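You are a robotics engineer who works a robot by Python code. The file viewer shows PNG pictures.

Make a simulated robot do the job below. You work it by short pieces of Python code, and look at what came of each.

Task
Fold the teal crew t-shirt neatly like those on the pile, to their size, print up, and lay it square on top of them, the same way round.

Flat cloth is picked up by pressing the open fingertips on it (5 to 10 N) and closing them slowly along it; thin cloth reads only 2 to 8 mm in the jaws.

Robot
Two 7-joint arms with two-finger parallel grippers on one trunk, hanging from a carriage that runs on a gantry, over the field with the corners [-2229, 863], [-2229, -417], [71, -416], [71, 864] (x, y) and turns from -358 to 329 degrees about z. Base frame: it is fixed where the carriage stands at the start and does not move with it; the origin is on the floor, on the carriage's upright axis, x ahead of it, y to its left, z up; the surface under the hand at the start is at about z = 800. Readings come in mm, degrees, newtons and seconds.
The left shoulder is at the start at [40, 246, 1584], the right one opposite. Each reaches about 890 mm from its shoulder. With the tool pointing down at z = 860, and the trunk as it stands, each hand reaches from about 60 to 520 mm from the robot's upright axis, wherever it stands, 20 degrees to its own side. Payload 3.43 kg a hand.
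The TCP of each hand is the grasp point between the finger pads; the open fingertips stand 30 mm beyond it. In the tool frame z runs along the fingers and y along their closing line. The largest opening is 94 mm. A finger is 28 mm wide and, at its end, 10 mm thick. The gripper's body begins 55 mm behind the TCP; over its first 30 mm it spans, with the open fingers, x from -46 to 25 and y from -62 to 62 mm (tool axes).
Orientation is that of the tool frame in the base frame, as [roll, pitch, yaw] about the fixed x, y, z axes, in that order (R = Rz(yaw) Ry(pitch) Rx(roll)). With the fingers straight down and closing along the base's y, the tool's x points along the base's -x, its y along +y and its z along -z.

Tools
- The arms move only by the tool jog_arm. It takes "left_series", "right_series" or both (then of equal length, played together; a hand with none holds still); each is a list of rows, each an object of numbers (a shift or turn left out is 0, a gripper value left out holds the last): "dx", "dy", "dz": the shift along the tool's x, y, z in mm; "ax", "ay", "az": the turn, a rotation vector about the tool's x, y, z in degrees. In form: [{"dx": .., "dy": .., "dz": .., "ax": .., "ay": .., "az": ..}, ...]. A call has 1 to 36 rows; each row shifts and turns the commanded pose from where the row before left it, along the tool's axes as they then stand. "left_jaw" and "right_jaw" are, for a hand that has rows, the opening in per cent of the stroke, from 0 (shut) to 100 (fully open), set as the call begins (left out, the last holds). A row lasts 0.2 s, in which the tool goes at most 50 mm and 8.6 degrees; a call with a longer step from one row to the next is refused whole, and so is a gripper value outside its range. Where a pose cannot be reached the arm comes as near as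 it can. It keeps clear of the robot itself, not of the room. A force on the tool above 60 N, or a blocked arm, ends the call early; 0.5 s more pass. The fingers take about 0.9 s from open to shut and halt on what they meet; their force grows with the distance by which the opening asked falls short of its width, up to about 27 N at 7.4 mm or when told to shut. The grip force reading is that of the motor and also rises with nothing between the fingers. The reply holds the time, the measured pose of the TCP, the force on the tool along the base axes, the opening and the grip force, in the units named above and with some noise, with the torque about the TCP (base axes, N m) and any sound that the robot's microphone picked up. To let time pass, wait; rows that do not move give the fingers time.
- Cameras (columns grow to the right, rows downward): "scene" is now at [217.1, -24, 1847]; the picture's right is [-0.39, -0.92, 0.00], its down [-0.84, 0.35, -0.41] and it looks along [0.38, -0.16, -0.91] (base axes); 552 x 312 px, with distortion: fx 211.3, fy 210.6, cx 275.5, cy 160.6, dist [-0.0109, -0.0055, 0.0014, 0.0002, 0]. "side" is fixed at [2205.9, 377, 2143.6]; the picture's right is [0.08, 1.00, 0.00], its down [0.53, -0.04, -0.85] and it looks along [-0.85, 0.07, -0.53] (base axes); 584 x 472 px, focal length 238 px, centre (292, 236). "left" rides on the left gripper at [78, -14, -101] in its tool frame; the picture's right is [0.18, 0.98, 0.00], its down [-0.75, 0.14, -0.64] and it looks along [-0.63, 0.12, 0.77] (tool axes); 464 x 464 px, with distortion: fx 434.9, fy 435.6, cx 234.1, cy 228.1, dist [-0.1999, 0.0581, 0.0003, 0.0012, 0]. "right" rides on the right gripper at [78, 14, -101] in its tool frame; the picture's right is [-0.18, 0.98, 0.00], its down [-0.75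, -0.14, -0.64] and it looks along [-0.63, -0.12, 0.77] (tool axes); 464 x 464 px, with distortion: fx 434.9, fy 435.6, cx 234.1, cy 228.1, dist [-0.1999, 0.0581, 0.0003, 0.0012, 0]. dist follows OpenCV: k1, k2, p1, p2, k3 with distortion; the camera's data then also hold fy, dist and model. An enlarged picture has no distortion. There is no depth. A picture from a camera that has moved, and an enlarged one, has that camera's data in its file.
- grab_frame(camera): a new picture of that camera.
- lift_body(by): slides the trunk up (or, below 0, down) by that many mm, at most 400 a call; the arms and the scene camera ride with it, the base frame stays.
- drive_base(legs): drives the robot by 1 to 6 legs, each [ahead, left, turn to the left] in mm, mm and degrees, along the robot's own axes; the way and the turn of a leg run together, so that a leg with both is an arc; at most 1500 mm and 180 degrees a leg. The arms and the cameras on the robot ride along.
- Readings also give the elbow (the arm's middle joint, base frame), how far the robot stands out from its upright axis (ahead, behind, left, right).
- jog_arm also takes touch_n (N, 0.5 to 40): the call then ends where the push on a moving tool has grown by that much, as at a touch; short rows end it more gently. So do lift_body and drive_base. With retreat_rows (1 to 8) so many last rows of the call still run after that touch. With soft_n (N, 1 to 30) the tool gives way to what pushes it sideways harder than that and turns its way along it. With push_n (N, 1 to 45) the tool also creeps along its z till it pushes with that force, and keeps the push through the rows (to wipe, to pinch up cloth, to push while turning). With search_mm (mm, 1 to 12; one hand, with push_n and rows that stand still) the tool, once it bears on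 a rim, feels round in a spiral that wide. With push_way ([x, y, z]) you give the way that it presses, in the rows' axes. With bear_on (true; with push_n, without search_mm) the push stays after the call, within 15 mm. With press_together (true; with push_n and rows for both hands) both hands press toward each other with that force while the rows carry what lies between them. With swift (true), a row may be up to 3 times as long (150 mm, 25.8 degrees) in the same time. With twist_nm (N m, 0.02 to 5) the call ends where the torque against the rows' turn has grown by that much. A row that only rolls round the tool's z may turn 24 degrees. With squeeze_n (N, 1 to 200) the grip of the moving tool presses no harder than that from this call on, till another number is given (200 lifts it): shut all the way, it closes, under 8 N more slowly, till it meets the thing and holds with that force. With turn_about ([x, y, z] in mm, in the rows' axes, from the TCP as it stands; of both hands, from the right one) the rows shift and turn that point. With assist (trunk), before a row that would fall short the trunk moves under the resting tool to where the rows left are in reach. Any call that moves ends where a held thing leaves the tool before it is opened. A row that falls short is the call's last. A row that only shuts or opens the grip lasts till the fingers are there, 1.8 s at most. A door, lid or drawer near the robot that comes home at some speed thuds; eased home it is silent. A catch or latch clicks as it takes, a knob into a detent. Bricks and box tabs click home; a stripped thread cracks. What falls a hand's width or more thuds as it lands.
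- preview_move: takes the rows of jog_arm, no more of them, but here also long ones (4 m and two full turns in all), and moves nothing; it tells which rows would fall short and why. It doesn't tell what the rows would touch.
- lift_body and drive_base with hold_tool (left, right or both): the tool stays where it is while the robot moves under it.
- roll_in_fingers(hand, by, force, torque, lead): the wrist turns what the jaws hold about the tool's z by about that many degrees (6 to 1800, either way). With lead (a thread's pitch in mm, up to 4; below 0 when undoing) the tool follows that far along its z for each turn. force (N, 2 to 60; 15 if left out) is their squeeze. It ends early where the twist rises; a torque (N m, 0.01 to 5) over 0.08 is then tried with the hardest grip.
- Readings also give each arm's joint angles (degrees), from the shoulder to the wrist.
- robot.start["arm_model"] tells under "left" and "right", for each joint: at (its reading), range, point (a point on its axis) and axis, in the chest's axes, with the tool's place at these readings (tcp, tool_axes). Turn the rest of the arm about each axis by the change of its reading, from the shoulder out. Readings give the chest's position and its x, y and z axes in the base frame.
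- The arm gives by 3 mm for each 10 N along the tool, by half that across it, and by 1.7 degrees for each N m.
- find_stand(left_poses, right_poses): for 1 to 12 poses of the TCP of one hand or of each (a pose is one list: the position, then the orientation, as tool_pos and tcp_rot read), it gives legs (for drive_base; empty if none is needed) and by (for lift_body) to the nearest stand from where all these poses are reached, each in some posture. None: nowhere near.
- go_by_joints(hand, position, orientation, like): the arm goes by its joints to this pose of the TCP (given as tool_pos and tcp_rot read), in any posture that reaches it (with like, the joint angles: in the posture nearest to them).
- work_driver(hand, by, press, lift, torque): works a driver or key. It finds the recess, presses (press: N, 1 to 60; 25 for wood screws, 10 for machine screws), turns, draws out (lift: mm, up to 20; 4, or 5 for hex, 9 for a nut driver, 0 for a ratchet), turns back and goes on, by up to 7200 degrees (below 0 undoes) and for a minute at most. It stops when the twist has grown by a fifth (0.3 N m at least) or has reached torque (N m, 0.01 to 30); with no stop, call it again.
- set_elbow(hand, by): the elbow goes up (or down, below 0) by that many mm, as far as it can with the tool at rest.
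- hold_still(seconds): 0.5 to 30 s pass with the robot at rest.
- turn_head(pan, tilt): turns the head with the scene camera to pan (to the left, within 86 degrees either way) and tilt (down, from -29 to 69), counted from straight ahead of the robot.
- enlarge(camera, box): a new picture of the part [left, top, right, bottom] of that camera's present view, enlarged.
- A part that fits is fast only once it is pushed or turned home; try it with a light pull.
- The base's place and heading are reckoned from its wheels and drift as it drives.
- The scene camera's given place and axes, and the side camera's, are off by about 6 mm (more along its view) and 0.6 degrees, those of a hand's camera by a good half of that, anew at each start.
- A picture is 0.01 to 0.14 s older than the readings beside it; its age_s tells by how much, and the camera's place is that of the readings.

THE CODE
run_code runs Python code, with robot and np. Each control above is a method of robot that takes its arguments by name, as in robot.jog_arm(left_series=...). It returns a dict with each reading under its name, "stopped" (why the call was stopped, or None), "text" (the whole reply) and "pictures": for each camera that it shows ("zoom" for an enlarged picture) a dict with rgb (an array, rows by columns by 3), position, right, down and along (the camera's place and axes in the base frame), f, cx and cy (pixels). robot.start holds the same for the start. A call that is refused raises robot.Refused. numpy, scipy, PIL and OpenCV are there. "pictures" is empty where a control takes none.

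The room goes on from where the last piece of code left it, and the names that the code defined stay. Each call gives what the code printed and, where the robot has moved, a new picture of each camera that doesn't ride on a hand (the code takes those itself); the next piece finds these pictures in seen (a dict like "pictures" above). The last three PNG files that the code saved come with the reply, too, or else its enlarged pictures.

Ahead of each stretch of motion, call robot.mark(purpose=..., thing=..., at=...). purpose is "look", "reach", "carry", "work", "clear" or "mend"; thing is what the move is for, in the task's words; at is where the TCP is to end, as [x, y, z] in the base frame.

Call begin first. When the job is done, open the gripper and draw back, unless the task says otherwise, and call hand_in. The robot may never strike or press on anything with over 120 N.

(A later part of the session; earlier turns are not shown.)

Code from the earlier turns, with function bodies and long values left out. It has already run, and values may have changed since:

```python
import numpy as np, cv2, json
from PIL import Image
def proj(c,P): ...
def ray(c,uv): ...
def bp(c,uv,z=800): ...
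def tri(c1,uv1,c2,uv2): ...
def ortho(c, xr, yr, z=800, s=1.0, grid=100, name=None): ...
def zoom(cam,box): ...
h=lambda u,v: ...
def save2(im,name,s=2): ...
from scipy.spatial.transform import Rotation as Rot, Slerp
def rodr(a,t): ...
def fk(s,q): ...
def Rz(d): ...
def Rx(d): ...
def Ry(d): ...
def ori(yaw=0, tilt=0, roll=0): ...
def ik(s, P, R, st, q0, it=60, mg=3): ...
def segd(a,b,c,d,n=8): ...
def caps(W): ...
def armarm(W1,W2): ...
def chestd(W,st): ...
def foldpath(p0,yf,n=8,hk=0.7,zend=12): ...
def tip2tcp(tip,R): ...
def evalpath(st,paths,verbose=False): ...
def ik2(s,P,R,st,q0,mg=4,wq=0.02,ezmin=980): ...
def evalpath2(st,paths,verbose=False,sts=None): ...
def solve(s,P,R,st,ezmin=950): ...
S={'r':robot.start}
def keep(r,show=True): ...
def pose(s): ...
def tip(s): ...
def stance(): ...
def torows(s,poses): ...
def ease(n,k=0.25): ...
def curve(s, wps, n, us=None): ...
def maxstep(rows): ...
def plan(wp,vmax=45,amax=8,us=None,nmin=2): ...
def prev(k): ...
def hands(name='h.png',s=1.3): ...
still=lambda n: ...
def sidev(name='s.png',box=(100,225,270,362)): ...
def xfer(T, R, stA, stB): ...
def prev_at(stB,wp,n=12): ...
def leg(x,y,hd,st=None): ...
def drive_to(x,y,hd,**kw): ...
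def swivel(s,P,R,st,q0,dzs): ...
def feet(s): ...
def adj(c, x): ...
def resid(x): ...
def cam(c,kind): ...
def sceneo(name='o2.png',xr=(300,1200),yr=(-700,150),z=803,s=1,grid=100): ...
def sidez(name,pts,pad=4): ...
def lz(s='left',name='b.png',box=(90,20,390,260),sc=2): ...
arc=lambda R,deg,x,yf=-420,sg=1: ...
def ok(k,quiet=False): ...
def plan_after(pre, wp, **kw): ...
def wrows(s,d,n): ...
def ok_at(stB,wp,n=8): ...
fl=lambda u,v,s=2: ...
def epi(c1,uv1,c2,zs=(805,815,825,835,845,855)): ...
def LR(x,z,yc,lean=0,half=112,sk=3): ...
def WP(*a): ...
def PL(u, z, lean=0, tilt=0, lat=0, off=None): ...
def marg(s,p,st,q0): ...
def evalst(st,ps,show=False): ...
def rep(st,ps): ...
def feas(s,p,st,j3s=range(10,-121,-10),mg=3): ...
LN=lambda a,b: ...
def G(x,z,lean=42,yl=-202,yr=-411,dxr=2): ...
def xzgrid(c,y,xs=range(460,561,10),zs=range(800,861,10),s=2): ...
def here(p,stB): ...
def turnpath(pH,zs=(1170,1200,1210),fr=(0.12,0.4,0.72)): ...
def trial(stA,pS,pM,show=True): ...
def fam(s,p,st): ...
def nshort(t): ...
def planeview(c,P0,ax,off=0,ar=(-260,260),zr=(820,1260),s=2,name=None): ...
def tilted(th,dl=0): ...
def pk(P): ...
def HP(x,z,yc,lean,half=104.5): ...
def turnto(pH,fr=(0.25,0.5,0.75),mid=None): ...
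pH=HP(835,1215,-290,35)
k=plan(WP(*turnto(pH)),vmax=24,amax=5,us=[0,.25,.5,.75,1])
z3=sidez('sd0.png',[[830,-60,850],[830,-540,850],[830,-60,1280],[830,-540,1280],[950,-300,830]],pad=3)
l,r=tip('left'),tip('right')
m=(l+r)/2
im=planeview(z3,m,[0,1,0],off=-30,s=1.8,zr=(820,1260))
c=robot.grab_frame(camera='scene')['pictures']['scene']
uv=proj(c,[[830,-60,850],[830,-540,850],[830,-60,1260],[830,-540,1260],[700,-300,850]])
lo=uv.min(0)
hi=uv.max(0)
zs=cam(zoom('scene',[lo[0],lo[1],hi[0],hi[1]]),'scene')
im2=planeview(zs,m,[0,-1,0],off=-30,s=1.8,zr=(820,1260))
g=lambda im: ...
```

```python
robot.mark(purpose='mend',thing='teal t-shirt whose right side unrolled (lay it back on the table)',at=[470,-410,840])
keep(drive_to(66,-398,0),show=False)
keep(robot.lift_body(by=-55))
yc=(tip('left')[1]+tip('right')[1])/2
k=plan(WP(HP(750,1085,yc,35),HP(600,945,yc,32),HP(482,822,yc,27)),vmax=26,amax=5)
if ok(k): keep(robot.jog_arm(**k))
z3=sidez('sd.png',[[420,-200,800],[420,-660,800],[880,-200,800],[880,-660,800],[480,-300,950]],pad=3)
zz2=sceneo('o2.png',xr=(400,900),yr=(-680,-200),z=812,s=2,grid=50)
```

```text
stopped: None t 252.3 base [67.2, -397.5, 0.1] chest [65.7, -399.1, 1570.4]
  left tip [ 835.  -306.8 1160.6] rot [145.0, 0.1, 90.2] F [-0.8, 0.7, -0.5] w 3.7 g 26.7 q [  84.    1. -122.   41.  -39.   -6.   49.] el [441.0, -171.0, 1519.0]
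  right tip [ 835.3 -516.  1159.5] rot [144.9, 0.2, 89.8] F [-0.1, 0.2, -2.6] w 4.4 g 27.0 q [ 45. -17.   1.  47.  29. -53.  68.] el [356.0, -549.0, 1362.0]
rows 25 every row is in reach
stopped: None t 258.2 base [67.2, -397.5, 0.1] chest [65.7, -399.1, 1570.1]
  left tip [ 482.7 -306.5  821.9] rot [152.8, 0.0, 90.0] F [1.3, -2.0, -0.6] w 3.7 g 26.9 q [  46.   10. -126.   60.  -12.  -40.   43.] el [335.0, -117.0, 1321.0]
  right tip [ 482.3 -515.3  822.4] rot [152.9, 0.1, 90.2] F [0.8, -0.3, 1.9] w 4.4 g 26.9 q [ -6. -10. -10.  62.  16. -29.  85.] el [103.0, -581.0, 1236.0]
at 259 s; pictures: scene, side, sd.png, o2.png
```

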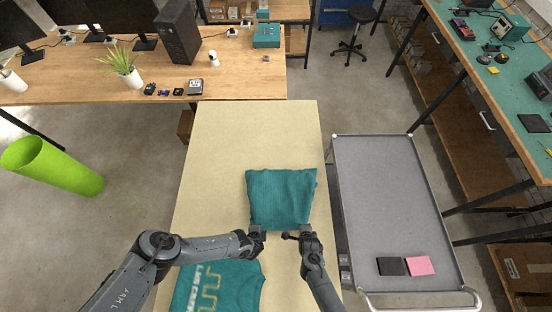

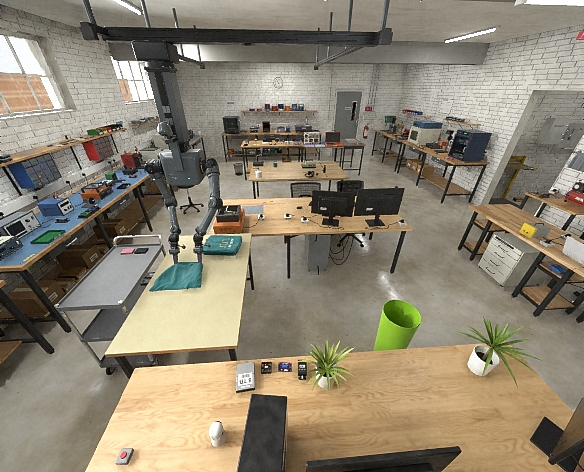

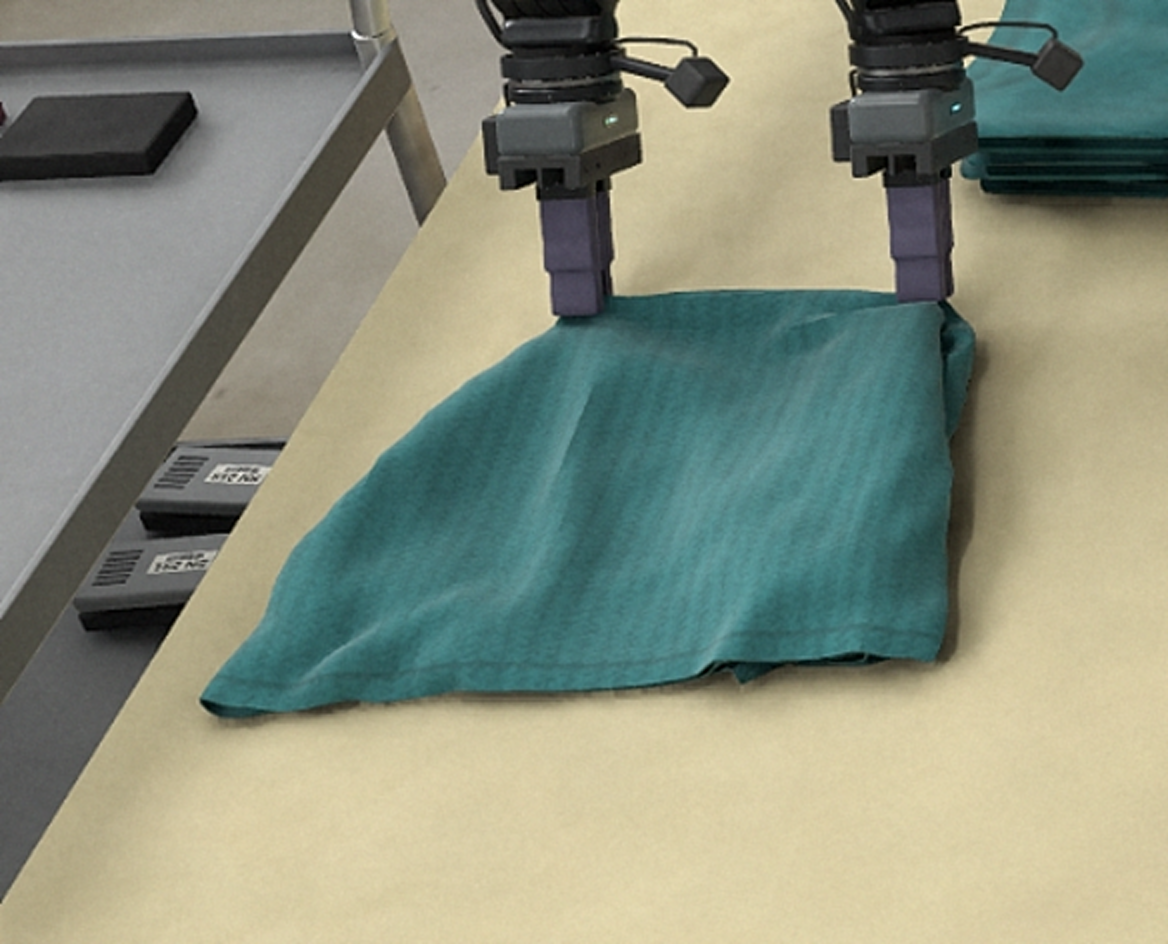

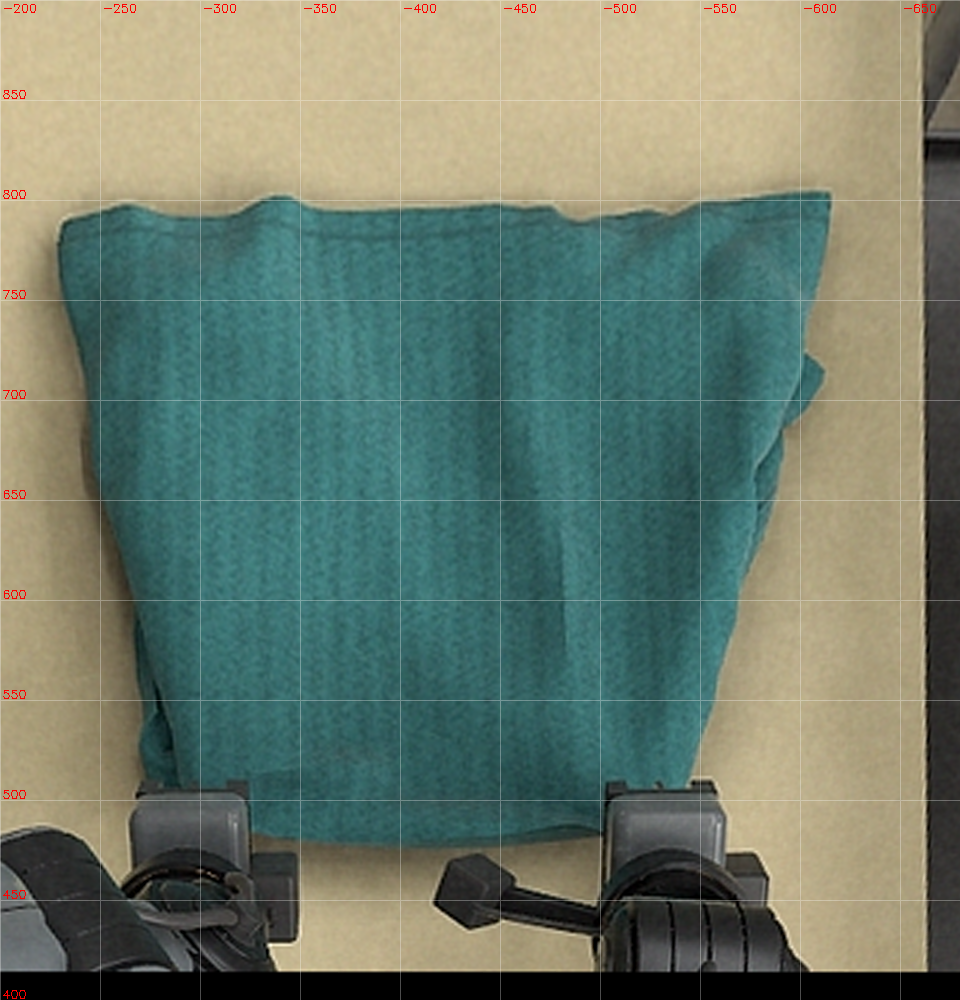

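```python
robot.mark(purpose='mend',thing='teal t-shirt whose sides unrolled (draw it nearer and let go)',at=[420,-430,845])
k=plan(WP(HP(428,818,-431,14)),vmax=14,amax=4)
if ok(k): keep(robot.jog_arm(**k),show=False)
k=plan_after({'left':still(3),'right':still(3)},WP(HP(416,850,-431,12),HP(450,905,-431,8,half=115),HP(540,915,-431,4,half=135)),vmax=30,amax=5)
if ok(k): keep(robot.jog_arm(**k,left_jaw=36,right_jaw=36,squeeze_n=200))
z3=sidez('sd.png',[[380,-200,800],[380,-660,800],[820,-200,800],[820,-660,800],[480,-300,950]],pad=3)
zz2=sceneo('o2.png',xr=(350,850),yr=(-680,-200),z=810,s=2,grid=50)
```

```text
rows 5 every row is in reach
rows 12 every row is in reach
stopped: None t 263.8 base [67.1, -397.5, 0.1] chest [65.6, -399.1, 1570.3]
  left tip [ 540.6 -296.3  913.8] rot [176.2, 0.0, 90.1] F [-0.8, 0.3, -0.3] w 33.8 g 0.0 q [  57.   12. -106.   57.  -51.  -18.   43.] el [384.0, -110.0, 1379.1]
  right tip [ 539.  -566.1  914.3] rot [176.1, -0.1, 90.1] F [0.1, -0.1, 1.3] w 33.3 g 0.1 q [  8.  -7.  -7.  68.  22. -73.  76.] el [185.0, -598.0, 1243.0]
at 264 s; pictures: scene, side, sd.png, o2.png
```

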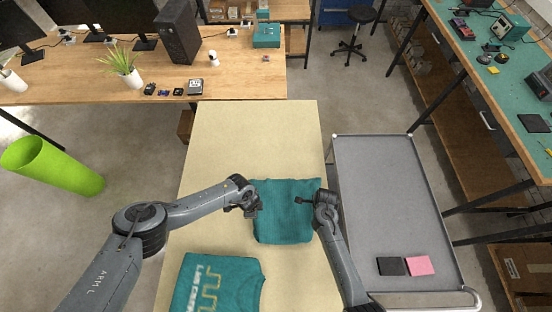

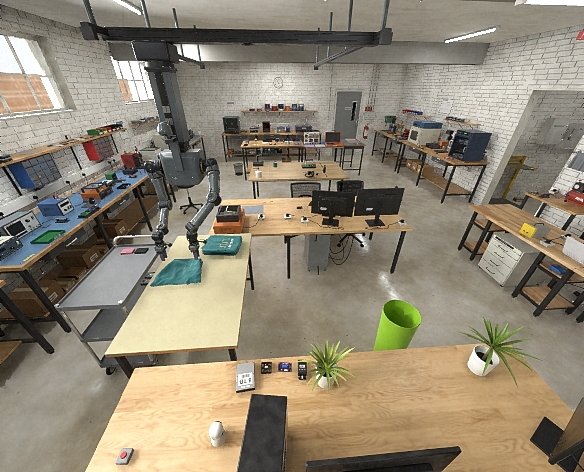

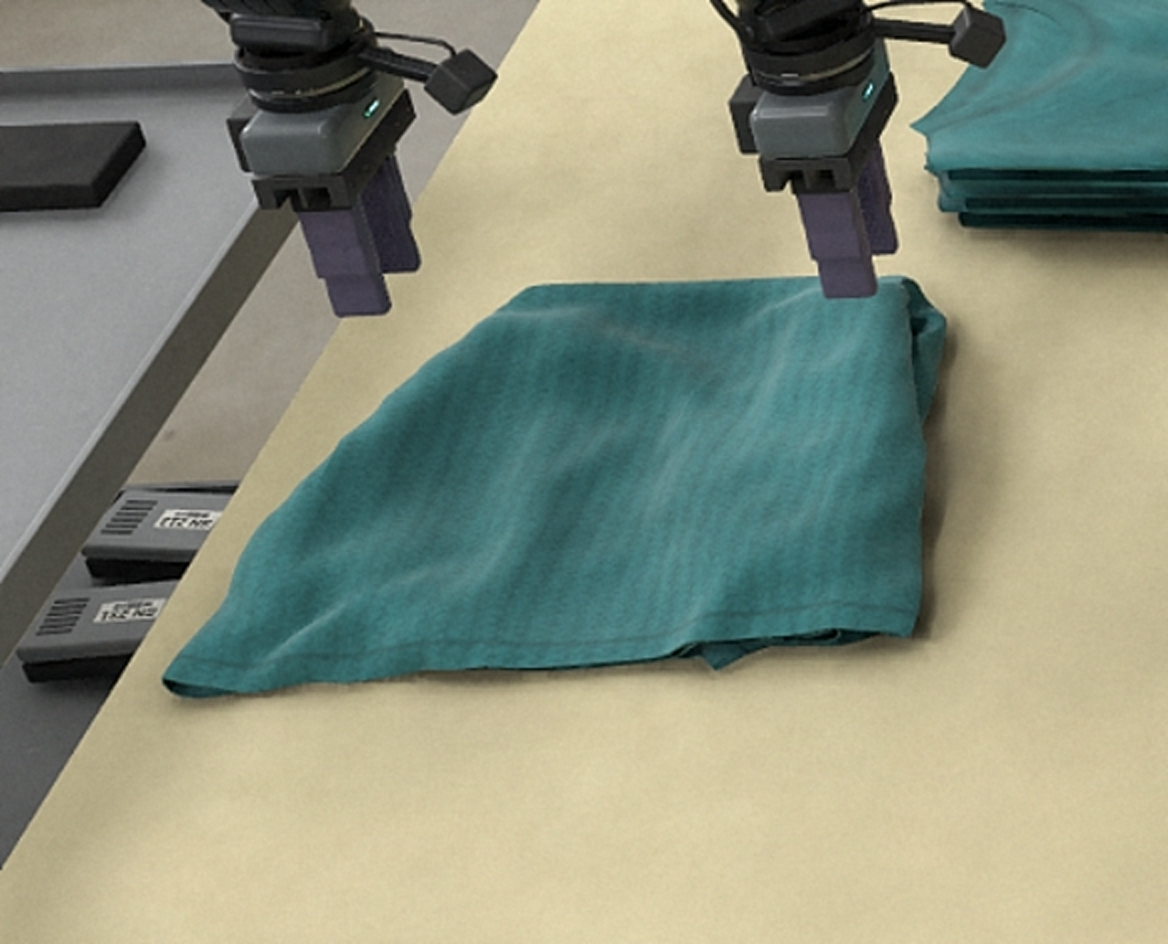

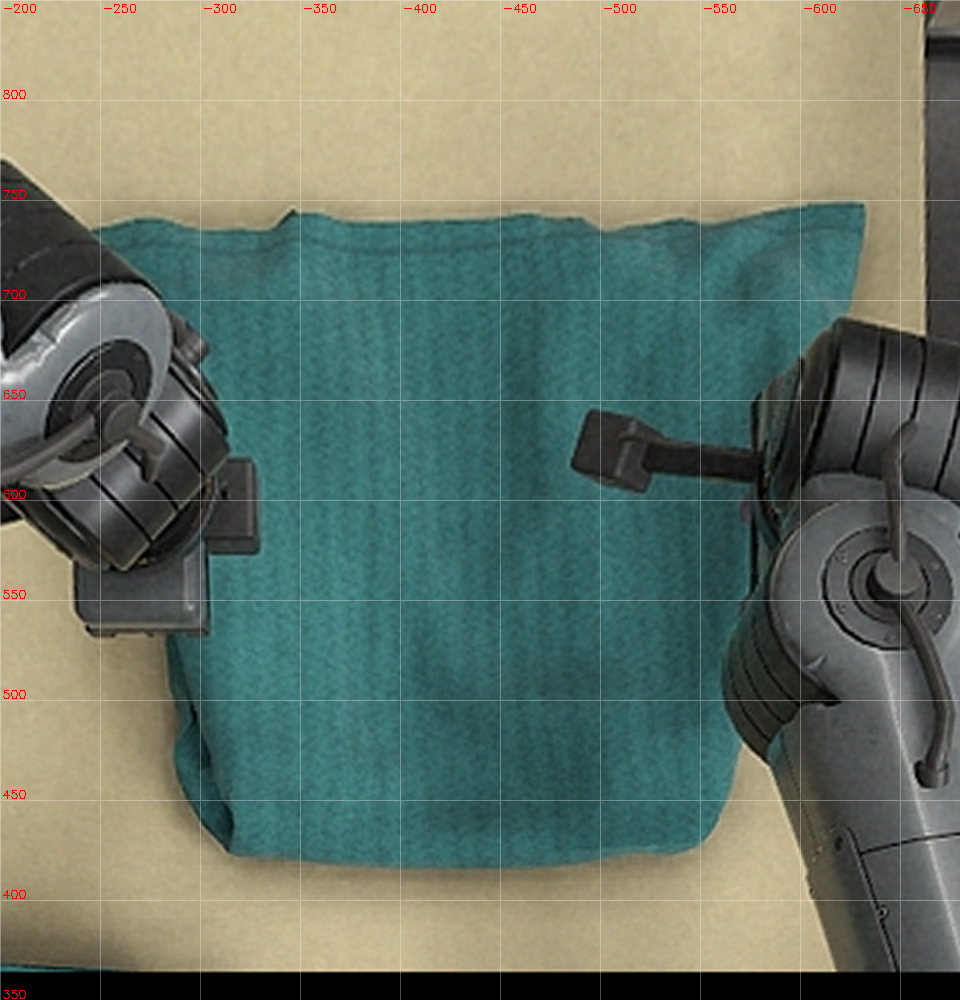

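```python
robot.mark(purpose='mend',thing='rolled-out hem flaps of the teal t-shirt (reach for them)',at=[718,-428,875])
r=keep(robot.lift_body(by=-275,hold_tool='both')); print(r.get('cut short'))
k=plan({'left':[([660,-272,890],ori(-90)),([709,-266,848],ori(-90))],'right':[([675,-585,890],ori(-90)),([726,-591,848],ori(-90))]},vmax=35)
if ok(k): keep(robot.jog_arm(**k))
L,R_=hands('h.png')
a=ortho(L,(640,800),(-380,-200),z=810,s=3,grid=20); b=ortho(R_,(640,800),(-680,-500),z=806,s=3,grid=20)
Image.fromarray(np.hstack([a,b])).save('o.png')
z3=sidez('sd.png',[[620,-220,800],[620,-660,800],[790,-220,800],[790,-660,800],[700,-300,900]],pad=2)
```

```text
stopped: None t 267.6 base [67.2, -397.5, 0.1] chest [65.7, -399.1, 1347.8]
  left tip [ 540.7 -296.5  914.3] rot [176.1, 0.0, 90.1] F [0.3, -0.2, 0.4] w 33.8 g 0.0 q [ 76.  25. -95.  92. -78. -17.  67.] el [416.0, -39.1, 1266.0]
  right tip [ 540.  -566.2  915.2] rot [176.0, -0.1, 90.1] F [0.2, 0.2, -0.5] w 33.3 g 0.0 q [  12.    7.  -23.  104.   28. -111.   86.] el [205.0, -675.0, 1024.0]
None
rows 8 every row is in reach
stopped: None t 270.0 base [67.1, -397.5, 0.1] chest [65.6, -399.2, 1346.8]
  left tip [ 708.8 -265.8  847.3] rot [-180.0, -0.1, 90.1] F [0.4, -0.5, 0.8] w 33.8 g 0.0 q [  75.  -10. -144.   16.  -52.   41.   48.] el [419.0, -227.0, 1235.0]
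  right tip [ 726.3 -591.   847.3] rot [179.9, -0.2, 89.7] F [0.7, 1.6, -1.2] w 33.3 g 0.0 q [ 47.  -6.  -2.  36.  18. -83.  79.] el [374.0, -608.0, 1141.0]
at 270 s; pictures: scene, side, h.png, o.png, sd.png
```

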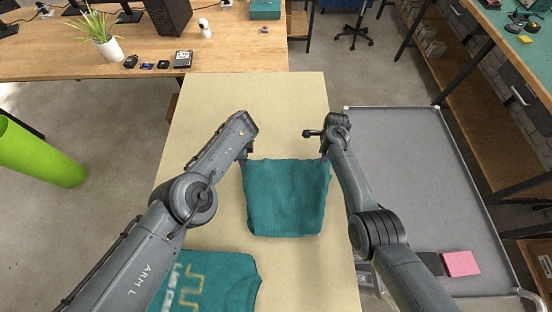

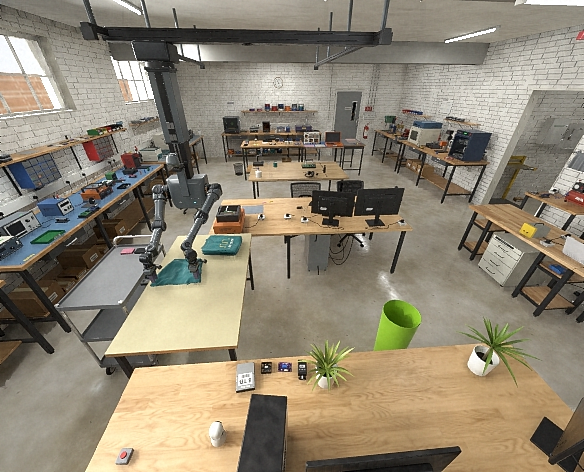

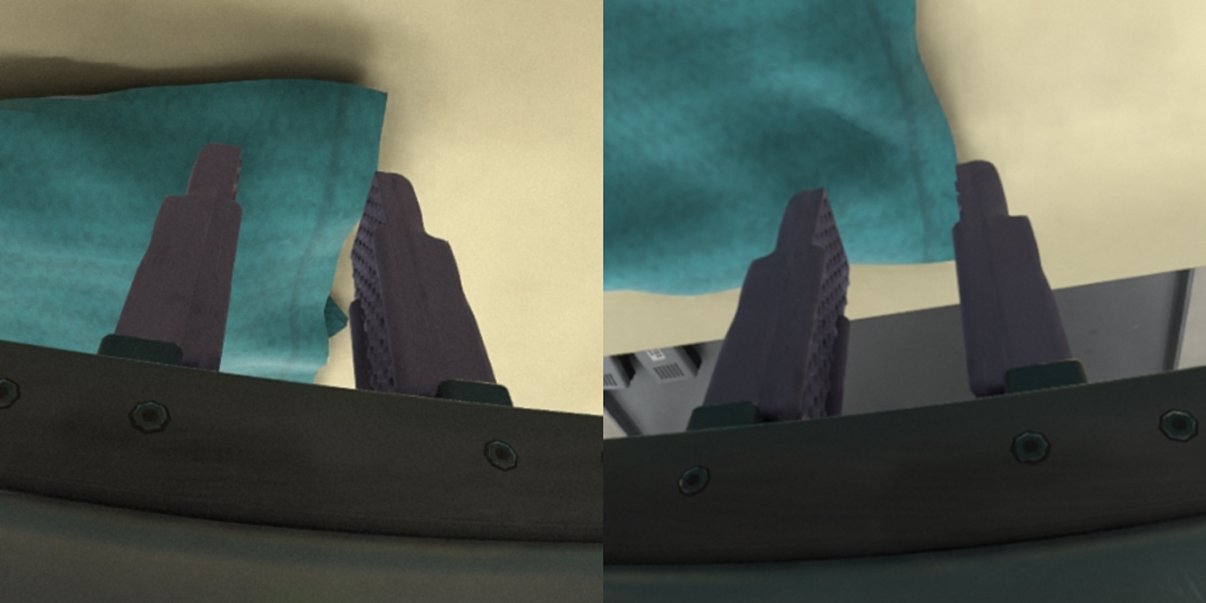

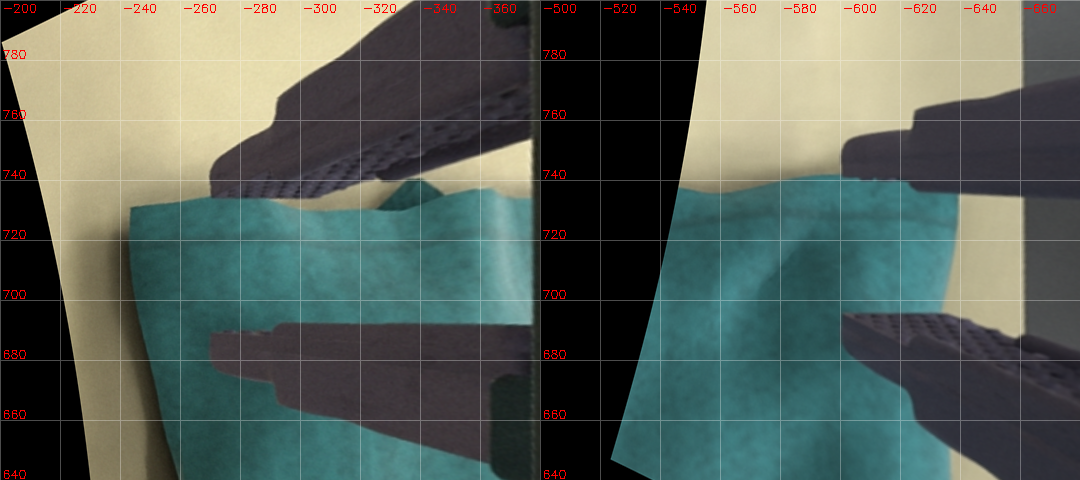

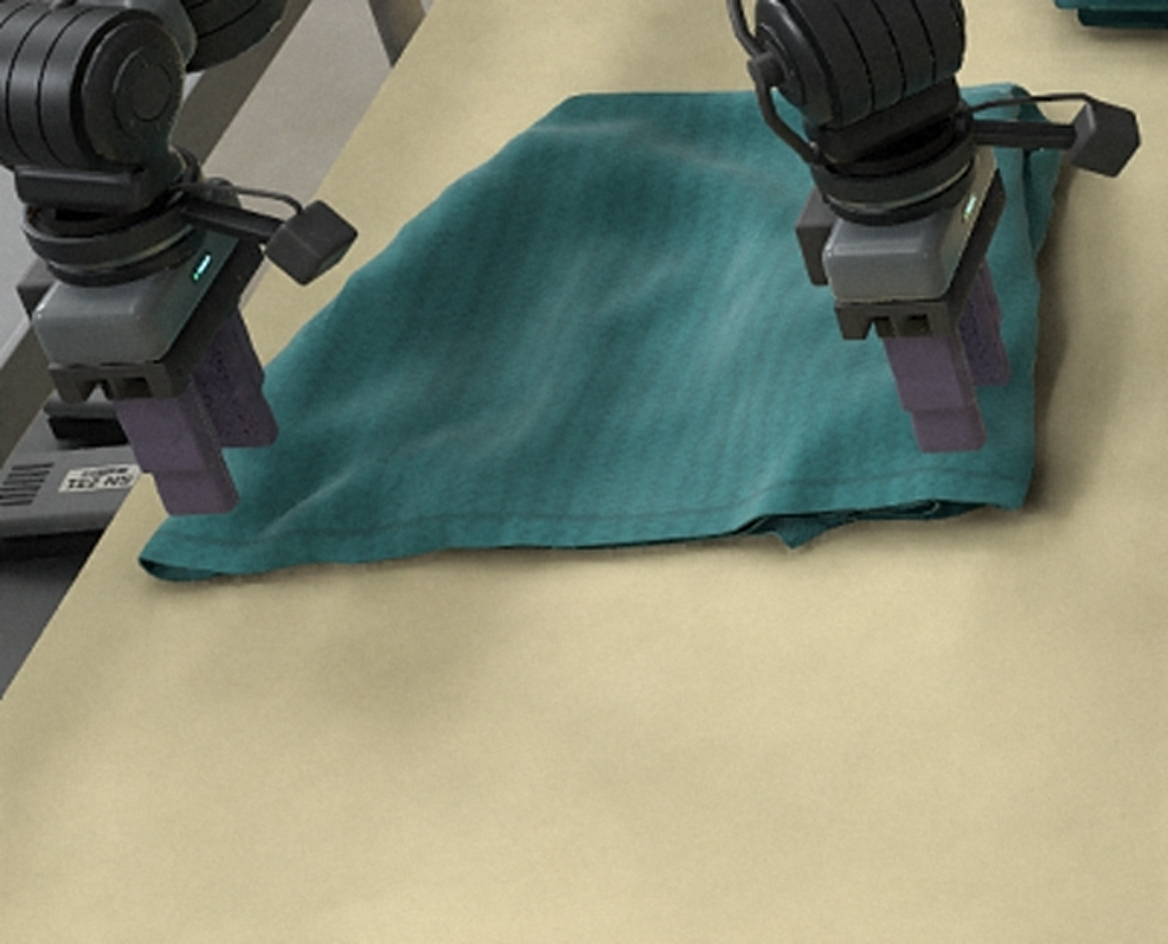

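```python
robot.mark(purpose='mend',thing='rolled-out hem flaps of the teal t-shirt (pinch them)',at=[718,-432,835])
keep(robot.lift_body(by=-24),show=False)
k=plan({'left':[([707.5,-273,811],ori(-90))],'right':[([729,-590,807],ori(-90))]},vmax=8)
if ok(k):
    keep(robot.jog_arm(**k),show=False)
    keep(robot.jog_arm(left_series=still(7),right_series=still(7),push_n=6))
hands('h.png')
```

```text
rows 3 every row is in reach
stopped: None t 272.8 base [67.2, -397.5, 0.1] chest [65.8, -399.1, 1322.3]
  left tip [ 703.9 -273.1  809.2] rot [-180.0, 0.3, 90.2] F [0.2, 0.4, 1.3] w 33.8 g 0.1 q [  74.  -10. -146.   17.  -50.   41.   51.] el [417.0, -227.0, 1206.0]
  right tip [ 728.6 -589.6  804.1] rot [179.9, -0.1, 90.2] F [-0.5, 1.3, 1.8] w 33.5 g 0.2 q [ 50.  -6.  -1.  28.  15. -78.  81.] el [384.0, -608.0, 1130.0]
at 273 s; pictures: scene, side, h.png
```

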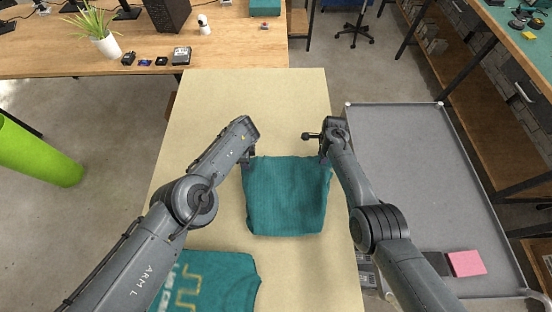

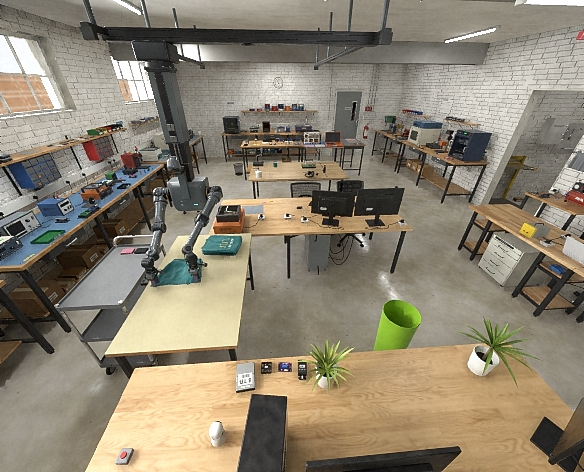

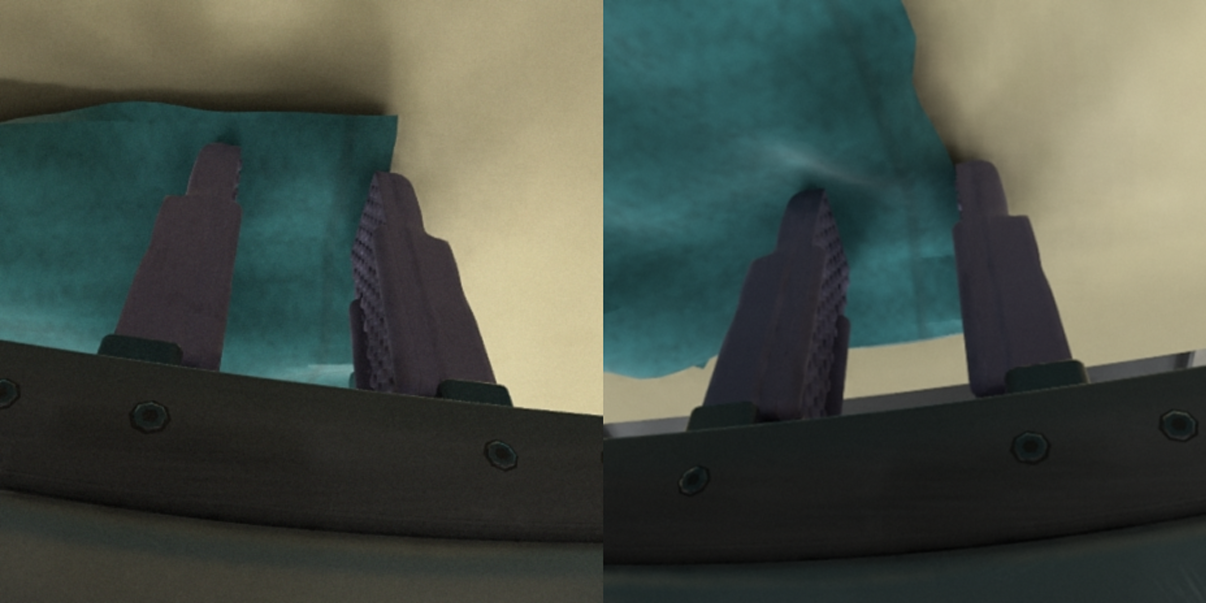

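```python
r=keep(robot.lift_body(by=-30,hold_tool='both'))
keep(robot.jog_arm(left_series=still(7),right_series=still(7),push_n=6))
hands('h.png')
```

```text
stopped: None t 275.0 base [67.2, -397.5, 0.1] chest [65.8, -399.2, 1292.7]
  left tip [ 705.1 -273.   808.8] rot [-179.9, -0.2, 89.7] F [-0.7, -0.3, 0.7] w 33.8 g 0.0 q [  79.   -7. -136.   24.  -57.   33.   45.] el [429.0, -213.0, 1206.0]
  right tip [ 728.3 -590.2  803.8] rot [180.0, 0.4, 90.2] F [0.1, 0.6, 1.2] w 33.3 g 0.0 q [ 47.  -6.  -4.  37.  18. -85.  79.] el [375.0, -608.0, 1088.0]
stopped: None t 276.5 base [67.2, -397.5, 0.1] chest [66.2, -399.1, 1292.7]
  left tip [ 705.3 -273.2  806. ] rot [-179.8, 0.0, 89.7] F [-1.5, 0.2, 5.9] w 34.0 g 0.6 q [  78.   -7. -137.   23.  -56.   35.   45.] el [428.0, -216.0, 1202.0]
  right tip [ 728.6 -590.   803.1] rot [-179.9, 0.4, 90.1] F [-0.7, 0.4, 5.0] w 33.5 g 0.4 q [ 48.  -6.  -4.  36.  18. -84.  79.] el [376.0, -608.0, 1089.0]
at 277 s; pictures: scene, side, h.png
```

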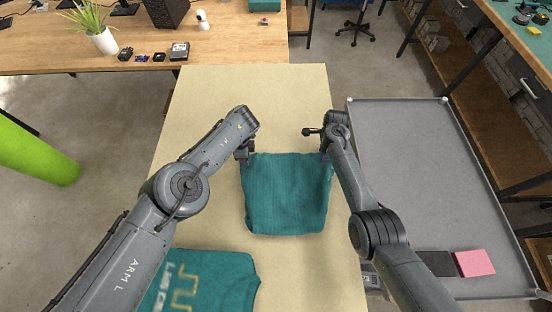

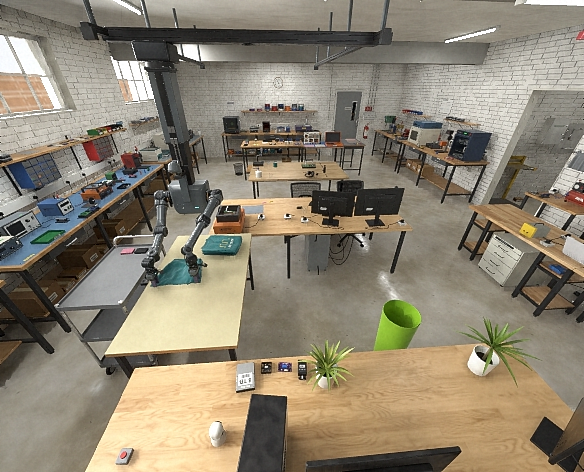

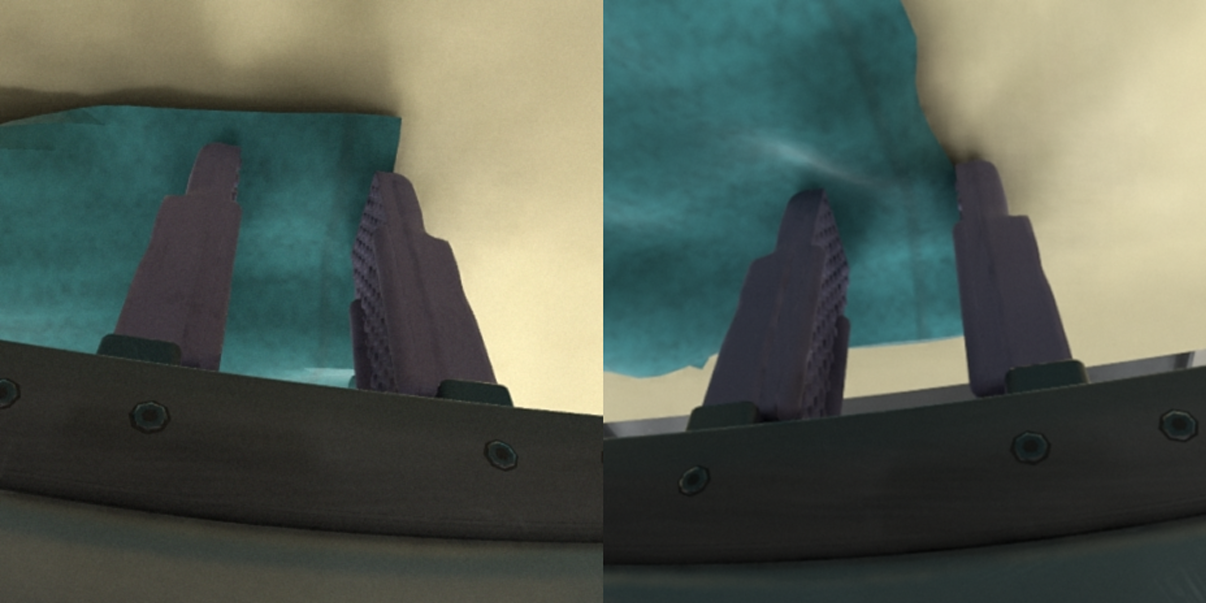

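```python
keep(robot.jog_arm(left_series=still(11),right_series=still(11),left_jaw=0,right_jaw=0,push_n=6,squeeze_n=7))
hands('h.png')
w=[S['r'][s+'_grip_width'] for s in ('left','right')]
if min(w)>1.5:
    robot.mark(purpose='mend',thing='hem of the teal t-shirt (open the half fold)',at=[670,-432,895])
    l,r=tip('left'),tip('right')
    k=plan_after({'left':still(2),'right':still(2)},{'left':[([l[0]-35,l[1]-1,868],ori(-90))],'right':[([r[0]-45,r[1]+1,868],ori(-90))]},vmax=18)
    if ok(k): keep(robot.jog_arm(**k,left_jaw=0,right_jaw=0,squeeze_n=25))
    hands('h0.png')
    z3=sidez('sd.png',[[520,-220,800],[520,-660,800],[790,-220,800],[790,-660,800],[680,-300,930]],pad=2)
```

```text
stopped: None t 281.8 base [67.2, -397.5, 0.1] chest [66.2, -399.1, 1292.7]
  left tip [ 706.8 -273.1  806.1] rot [180.0, 0.2, 89.8] F [0.3, 0.7, 5.6] w 4.1 g 9.1 q [  78.   -7. -137.   22.  -57.   35.   45.] el [427.0, -218.0, 1200.0]
  right tip [ 729.5 -589.9  803. ] rot [-180.0, 0.2, 90.1] F [-1.6, 1.4, 5.7] w 5.4 g 4.6 q [ 48.  -6.  -3.  36.  18. -84.  79.] el [376.0, -608.0, 1090.0]
rows 8 every row is in reach
stopped: None t 284.0 base [67.2, -397.5, 0.1] chest [65.6, -399.0, 1292.7]
  left tip [ 670.  -274.2  864.4] rot [-179.9, 0.0, 90.0] F [-0.2, -1.9, -1.4] w 3.7 g 8.1 q [  88.    9. -117.   54.  -66.   14.   49.] el [444.0, -129.0, 1265.0]
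  right tip [ 682.6 -588.6  866.1] rot [179.9, 0.1, 90.1] F [0.8, 1.3, -1.3] w 5.1 g 3.6 q [  36.   -2.  -12.   66.   25. -103.   77.] el [331.0, -628.0, 1038.0]
at 285 s; pictures: scene, side, h.png, h0.png, sd.png
```

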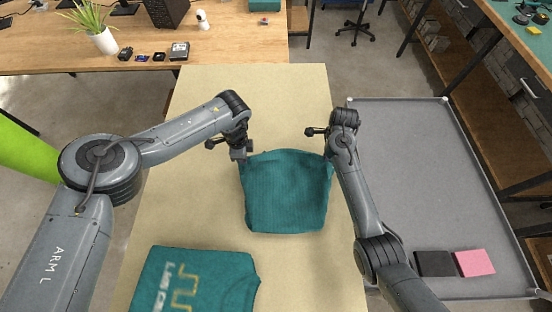

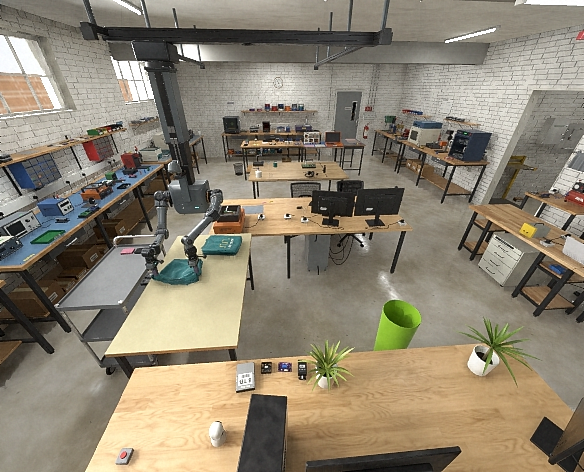

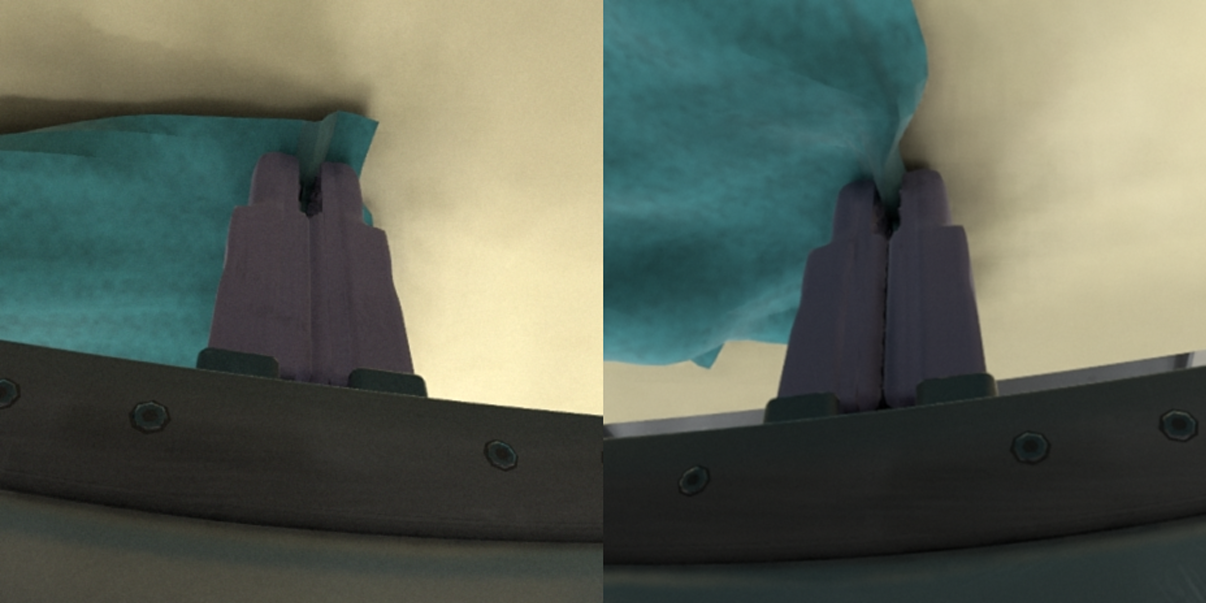

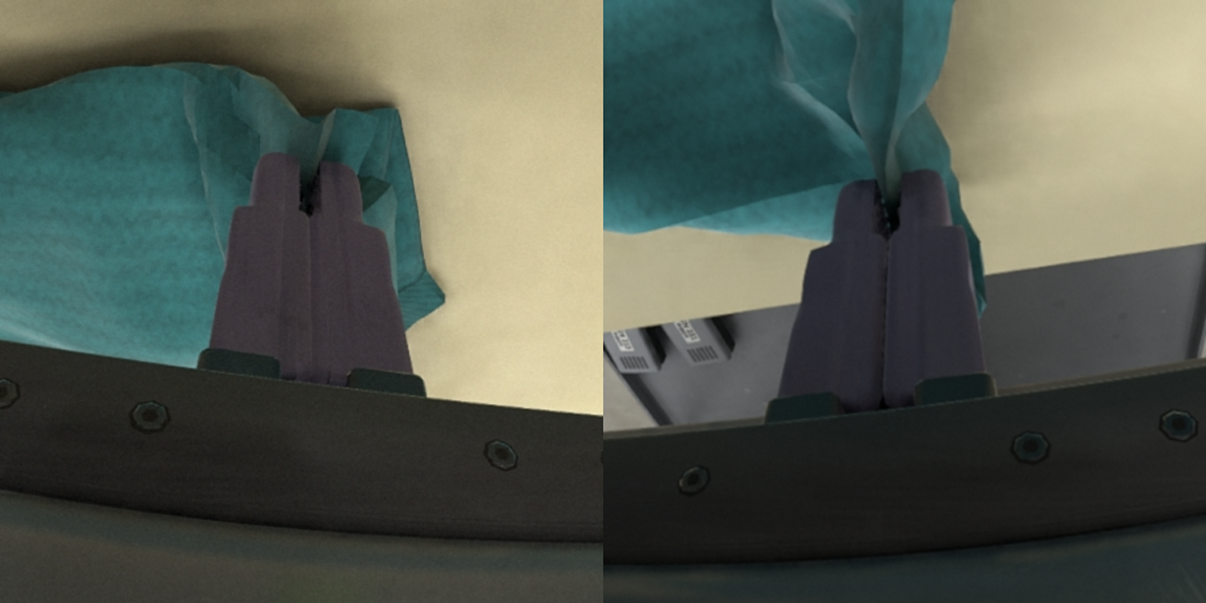

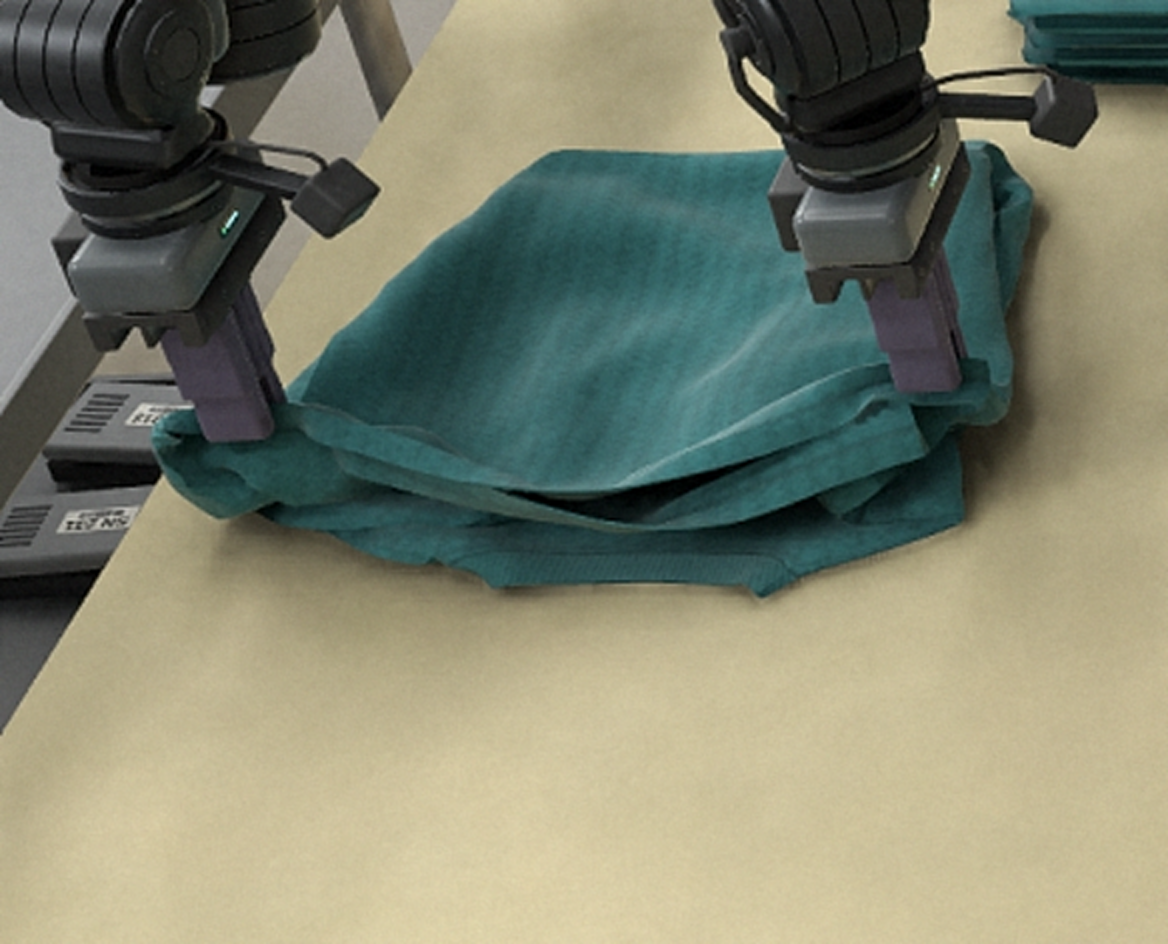

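```python
robot.mark(purpose='mend',thing='hem of the teal t-shirt (open the half fold)',at=[425,-432,1120])
Rl=Ry(-10)@ori(-90)
k=plan({'left':[([585,-273,925],Rl)],'right':[([590,-591,925],Rl)]},vmax=26)
if ok(k):
    keep(robot.jog_arm(**k))
    r=keep(robot.lift_body(by=290,hold_tool='both'))
    k=plan({'left':[([418,-272,1092],ori(-90))],'right':[([418,-592,1092],ori(-90))]},vmax=26)
    if ok(k): keep(robot.jog_arm(**k))
z3=sidez('sd.png',[[380,-200,800],[380,-660,800],[800,-200,800],[800,-660,800],[420,-300,1180]],pad=2)
zz2=sceneo('o2.png',xr=(350,850),yr=(-680,-200),z=808,s=2,grid=50)
```

```text
rows 6 every row is in reach
stopped: None t 286.3 base [67.2, -397.5, 0.1] chest [65.7, -399.1, 1292.7]
  left tip [ 584.6 -273.5  925.5] rot [170.0, 0.0, 90.0] F [0.0, -1.1, -0.9] w 3.6 g 8.2 q [  94.   27. -110.   98.  -69.   -8.   70.] el [422.0, -27.0, 1307.0]
  right tip [ 590.4 -590.9  925.6] rot [170.2, -0.3, 90.2] F [-0.3, 2.0, 0.1] w 5.1 g 3.3 q [  20.    8.  -20.  104.   29. -114.   82.] el [248.0, -682.0, 986.0]
stopped: None t 291.3 base [67.2, -397.5, 0.1] chest [65.6, -399.1, 1580.9]
  left tip [ 584.  -274.   923.9] rot [170.1, 0.0, 89.9] F [-0.2, -0.2, -0.2] w 3.6 g 8.2 q [  64.   10. -124.   56.  -39.  -10.   52.] el [403.0, -120.0, 1419.0]
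  right tip [ 590.6 -591.3  924.7] rot [170.3, -0.3, 90.2] F [1.2, 1.1, -1.9] w 5.1 g 3.2 q [ 14.  -8.  -0.  62.  18. -65.  74.] el [215.0, -597.0, 1262.0]
rows 12 every row is in reach
stopped: None t 294.6 base [67.2, -397.5, 0.1] chest [65.7, -399.1, 1582.4]
  left tip [ 418.3 -272.5 1093.1] rot [179.8, 0.0, 90.0] F [-0.1, 0.0, -1.9] w 3.6 g 8.3 q [  80.   28. -116.  111.  -64.  -19.   80.] el [410.0, -16.0, 1516.0]
  right tip [ 418.  -591.1 1092.8] rot [179.8, 0.1, 89.9] F [0.2, 0.7, -0.4] w 5.1 g 3.8 q [  -7.   14.  -25.  117.   34. -107.   84.] el [94.0, -715.0, 1250.0]
at 295 s; pictures: scene, side, sd.png, o2.png
```

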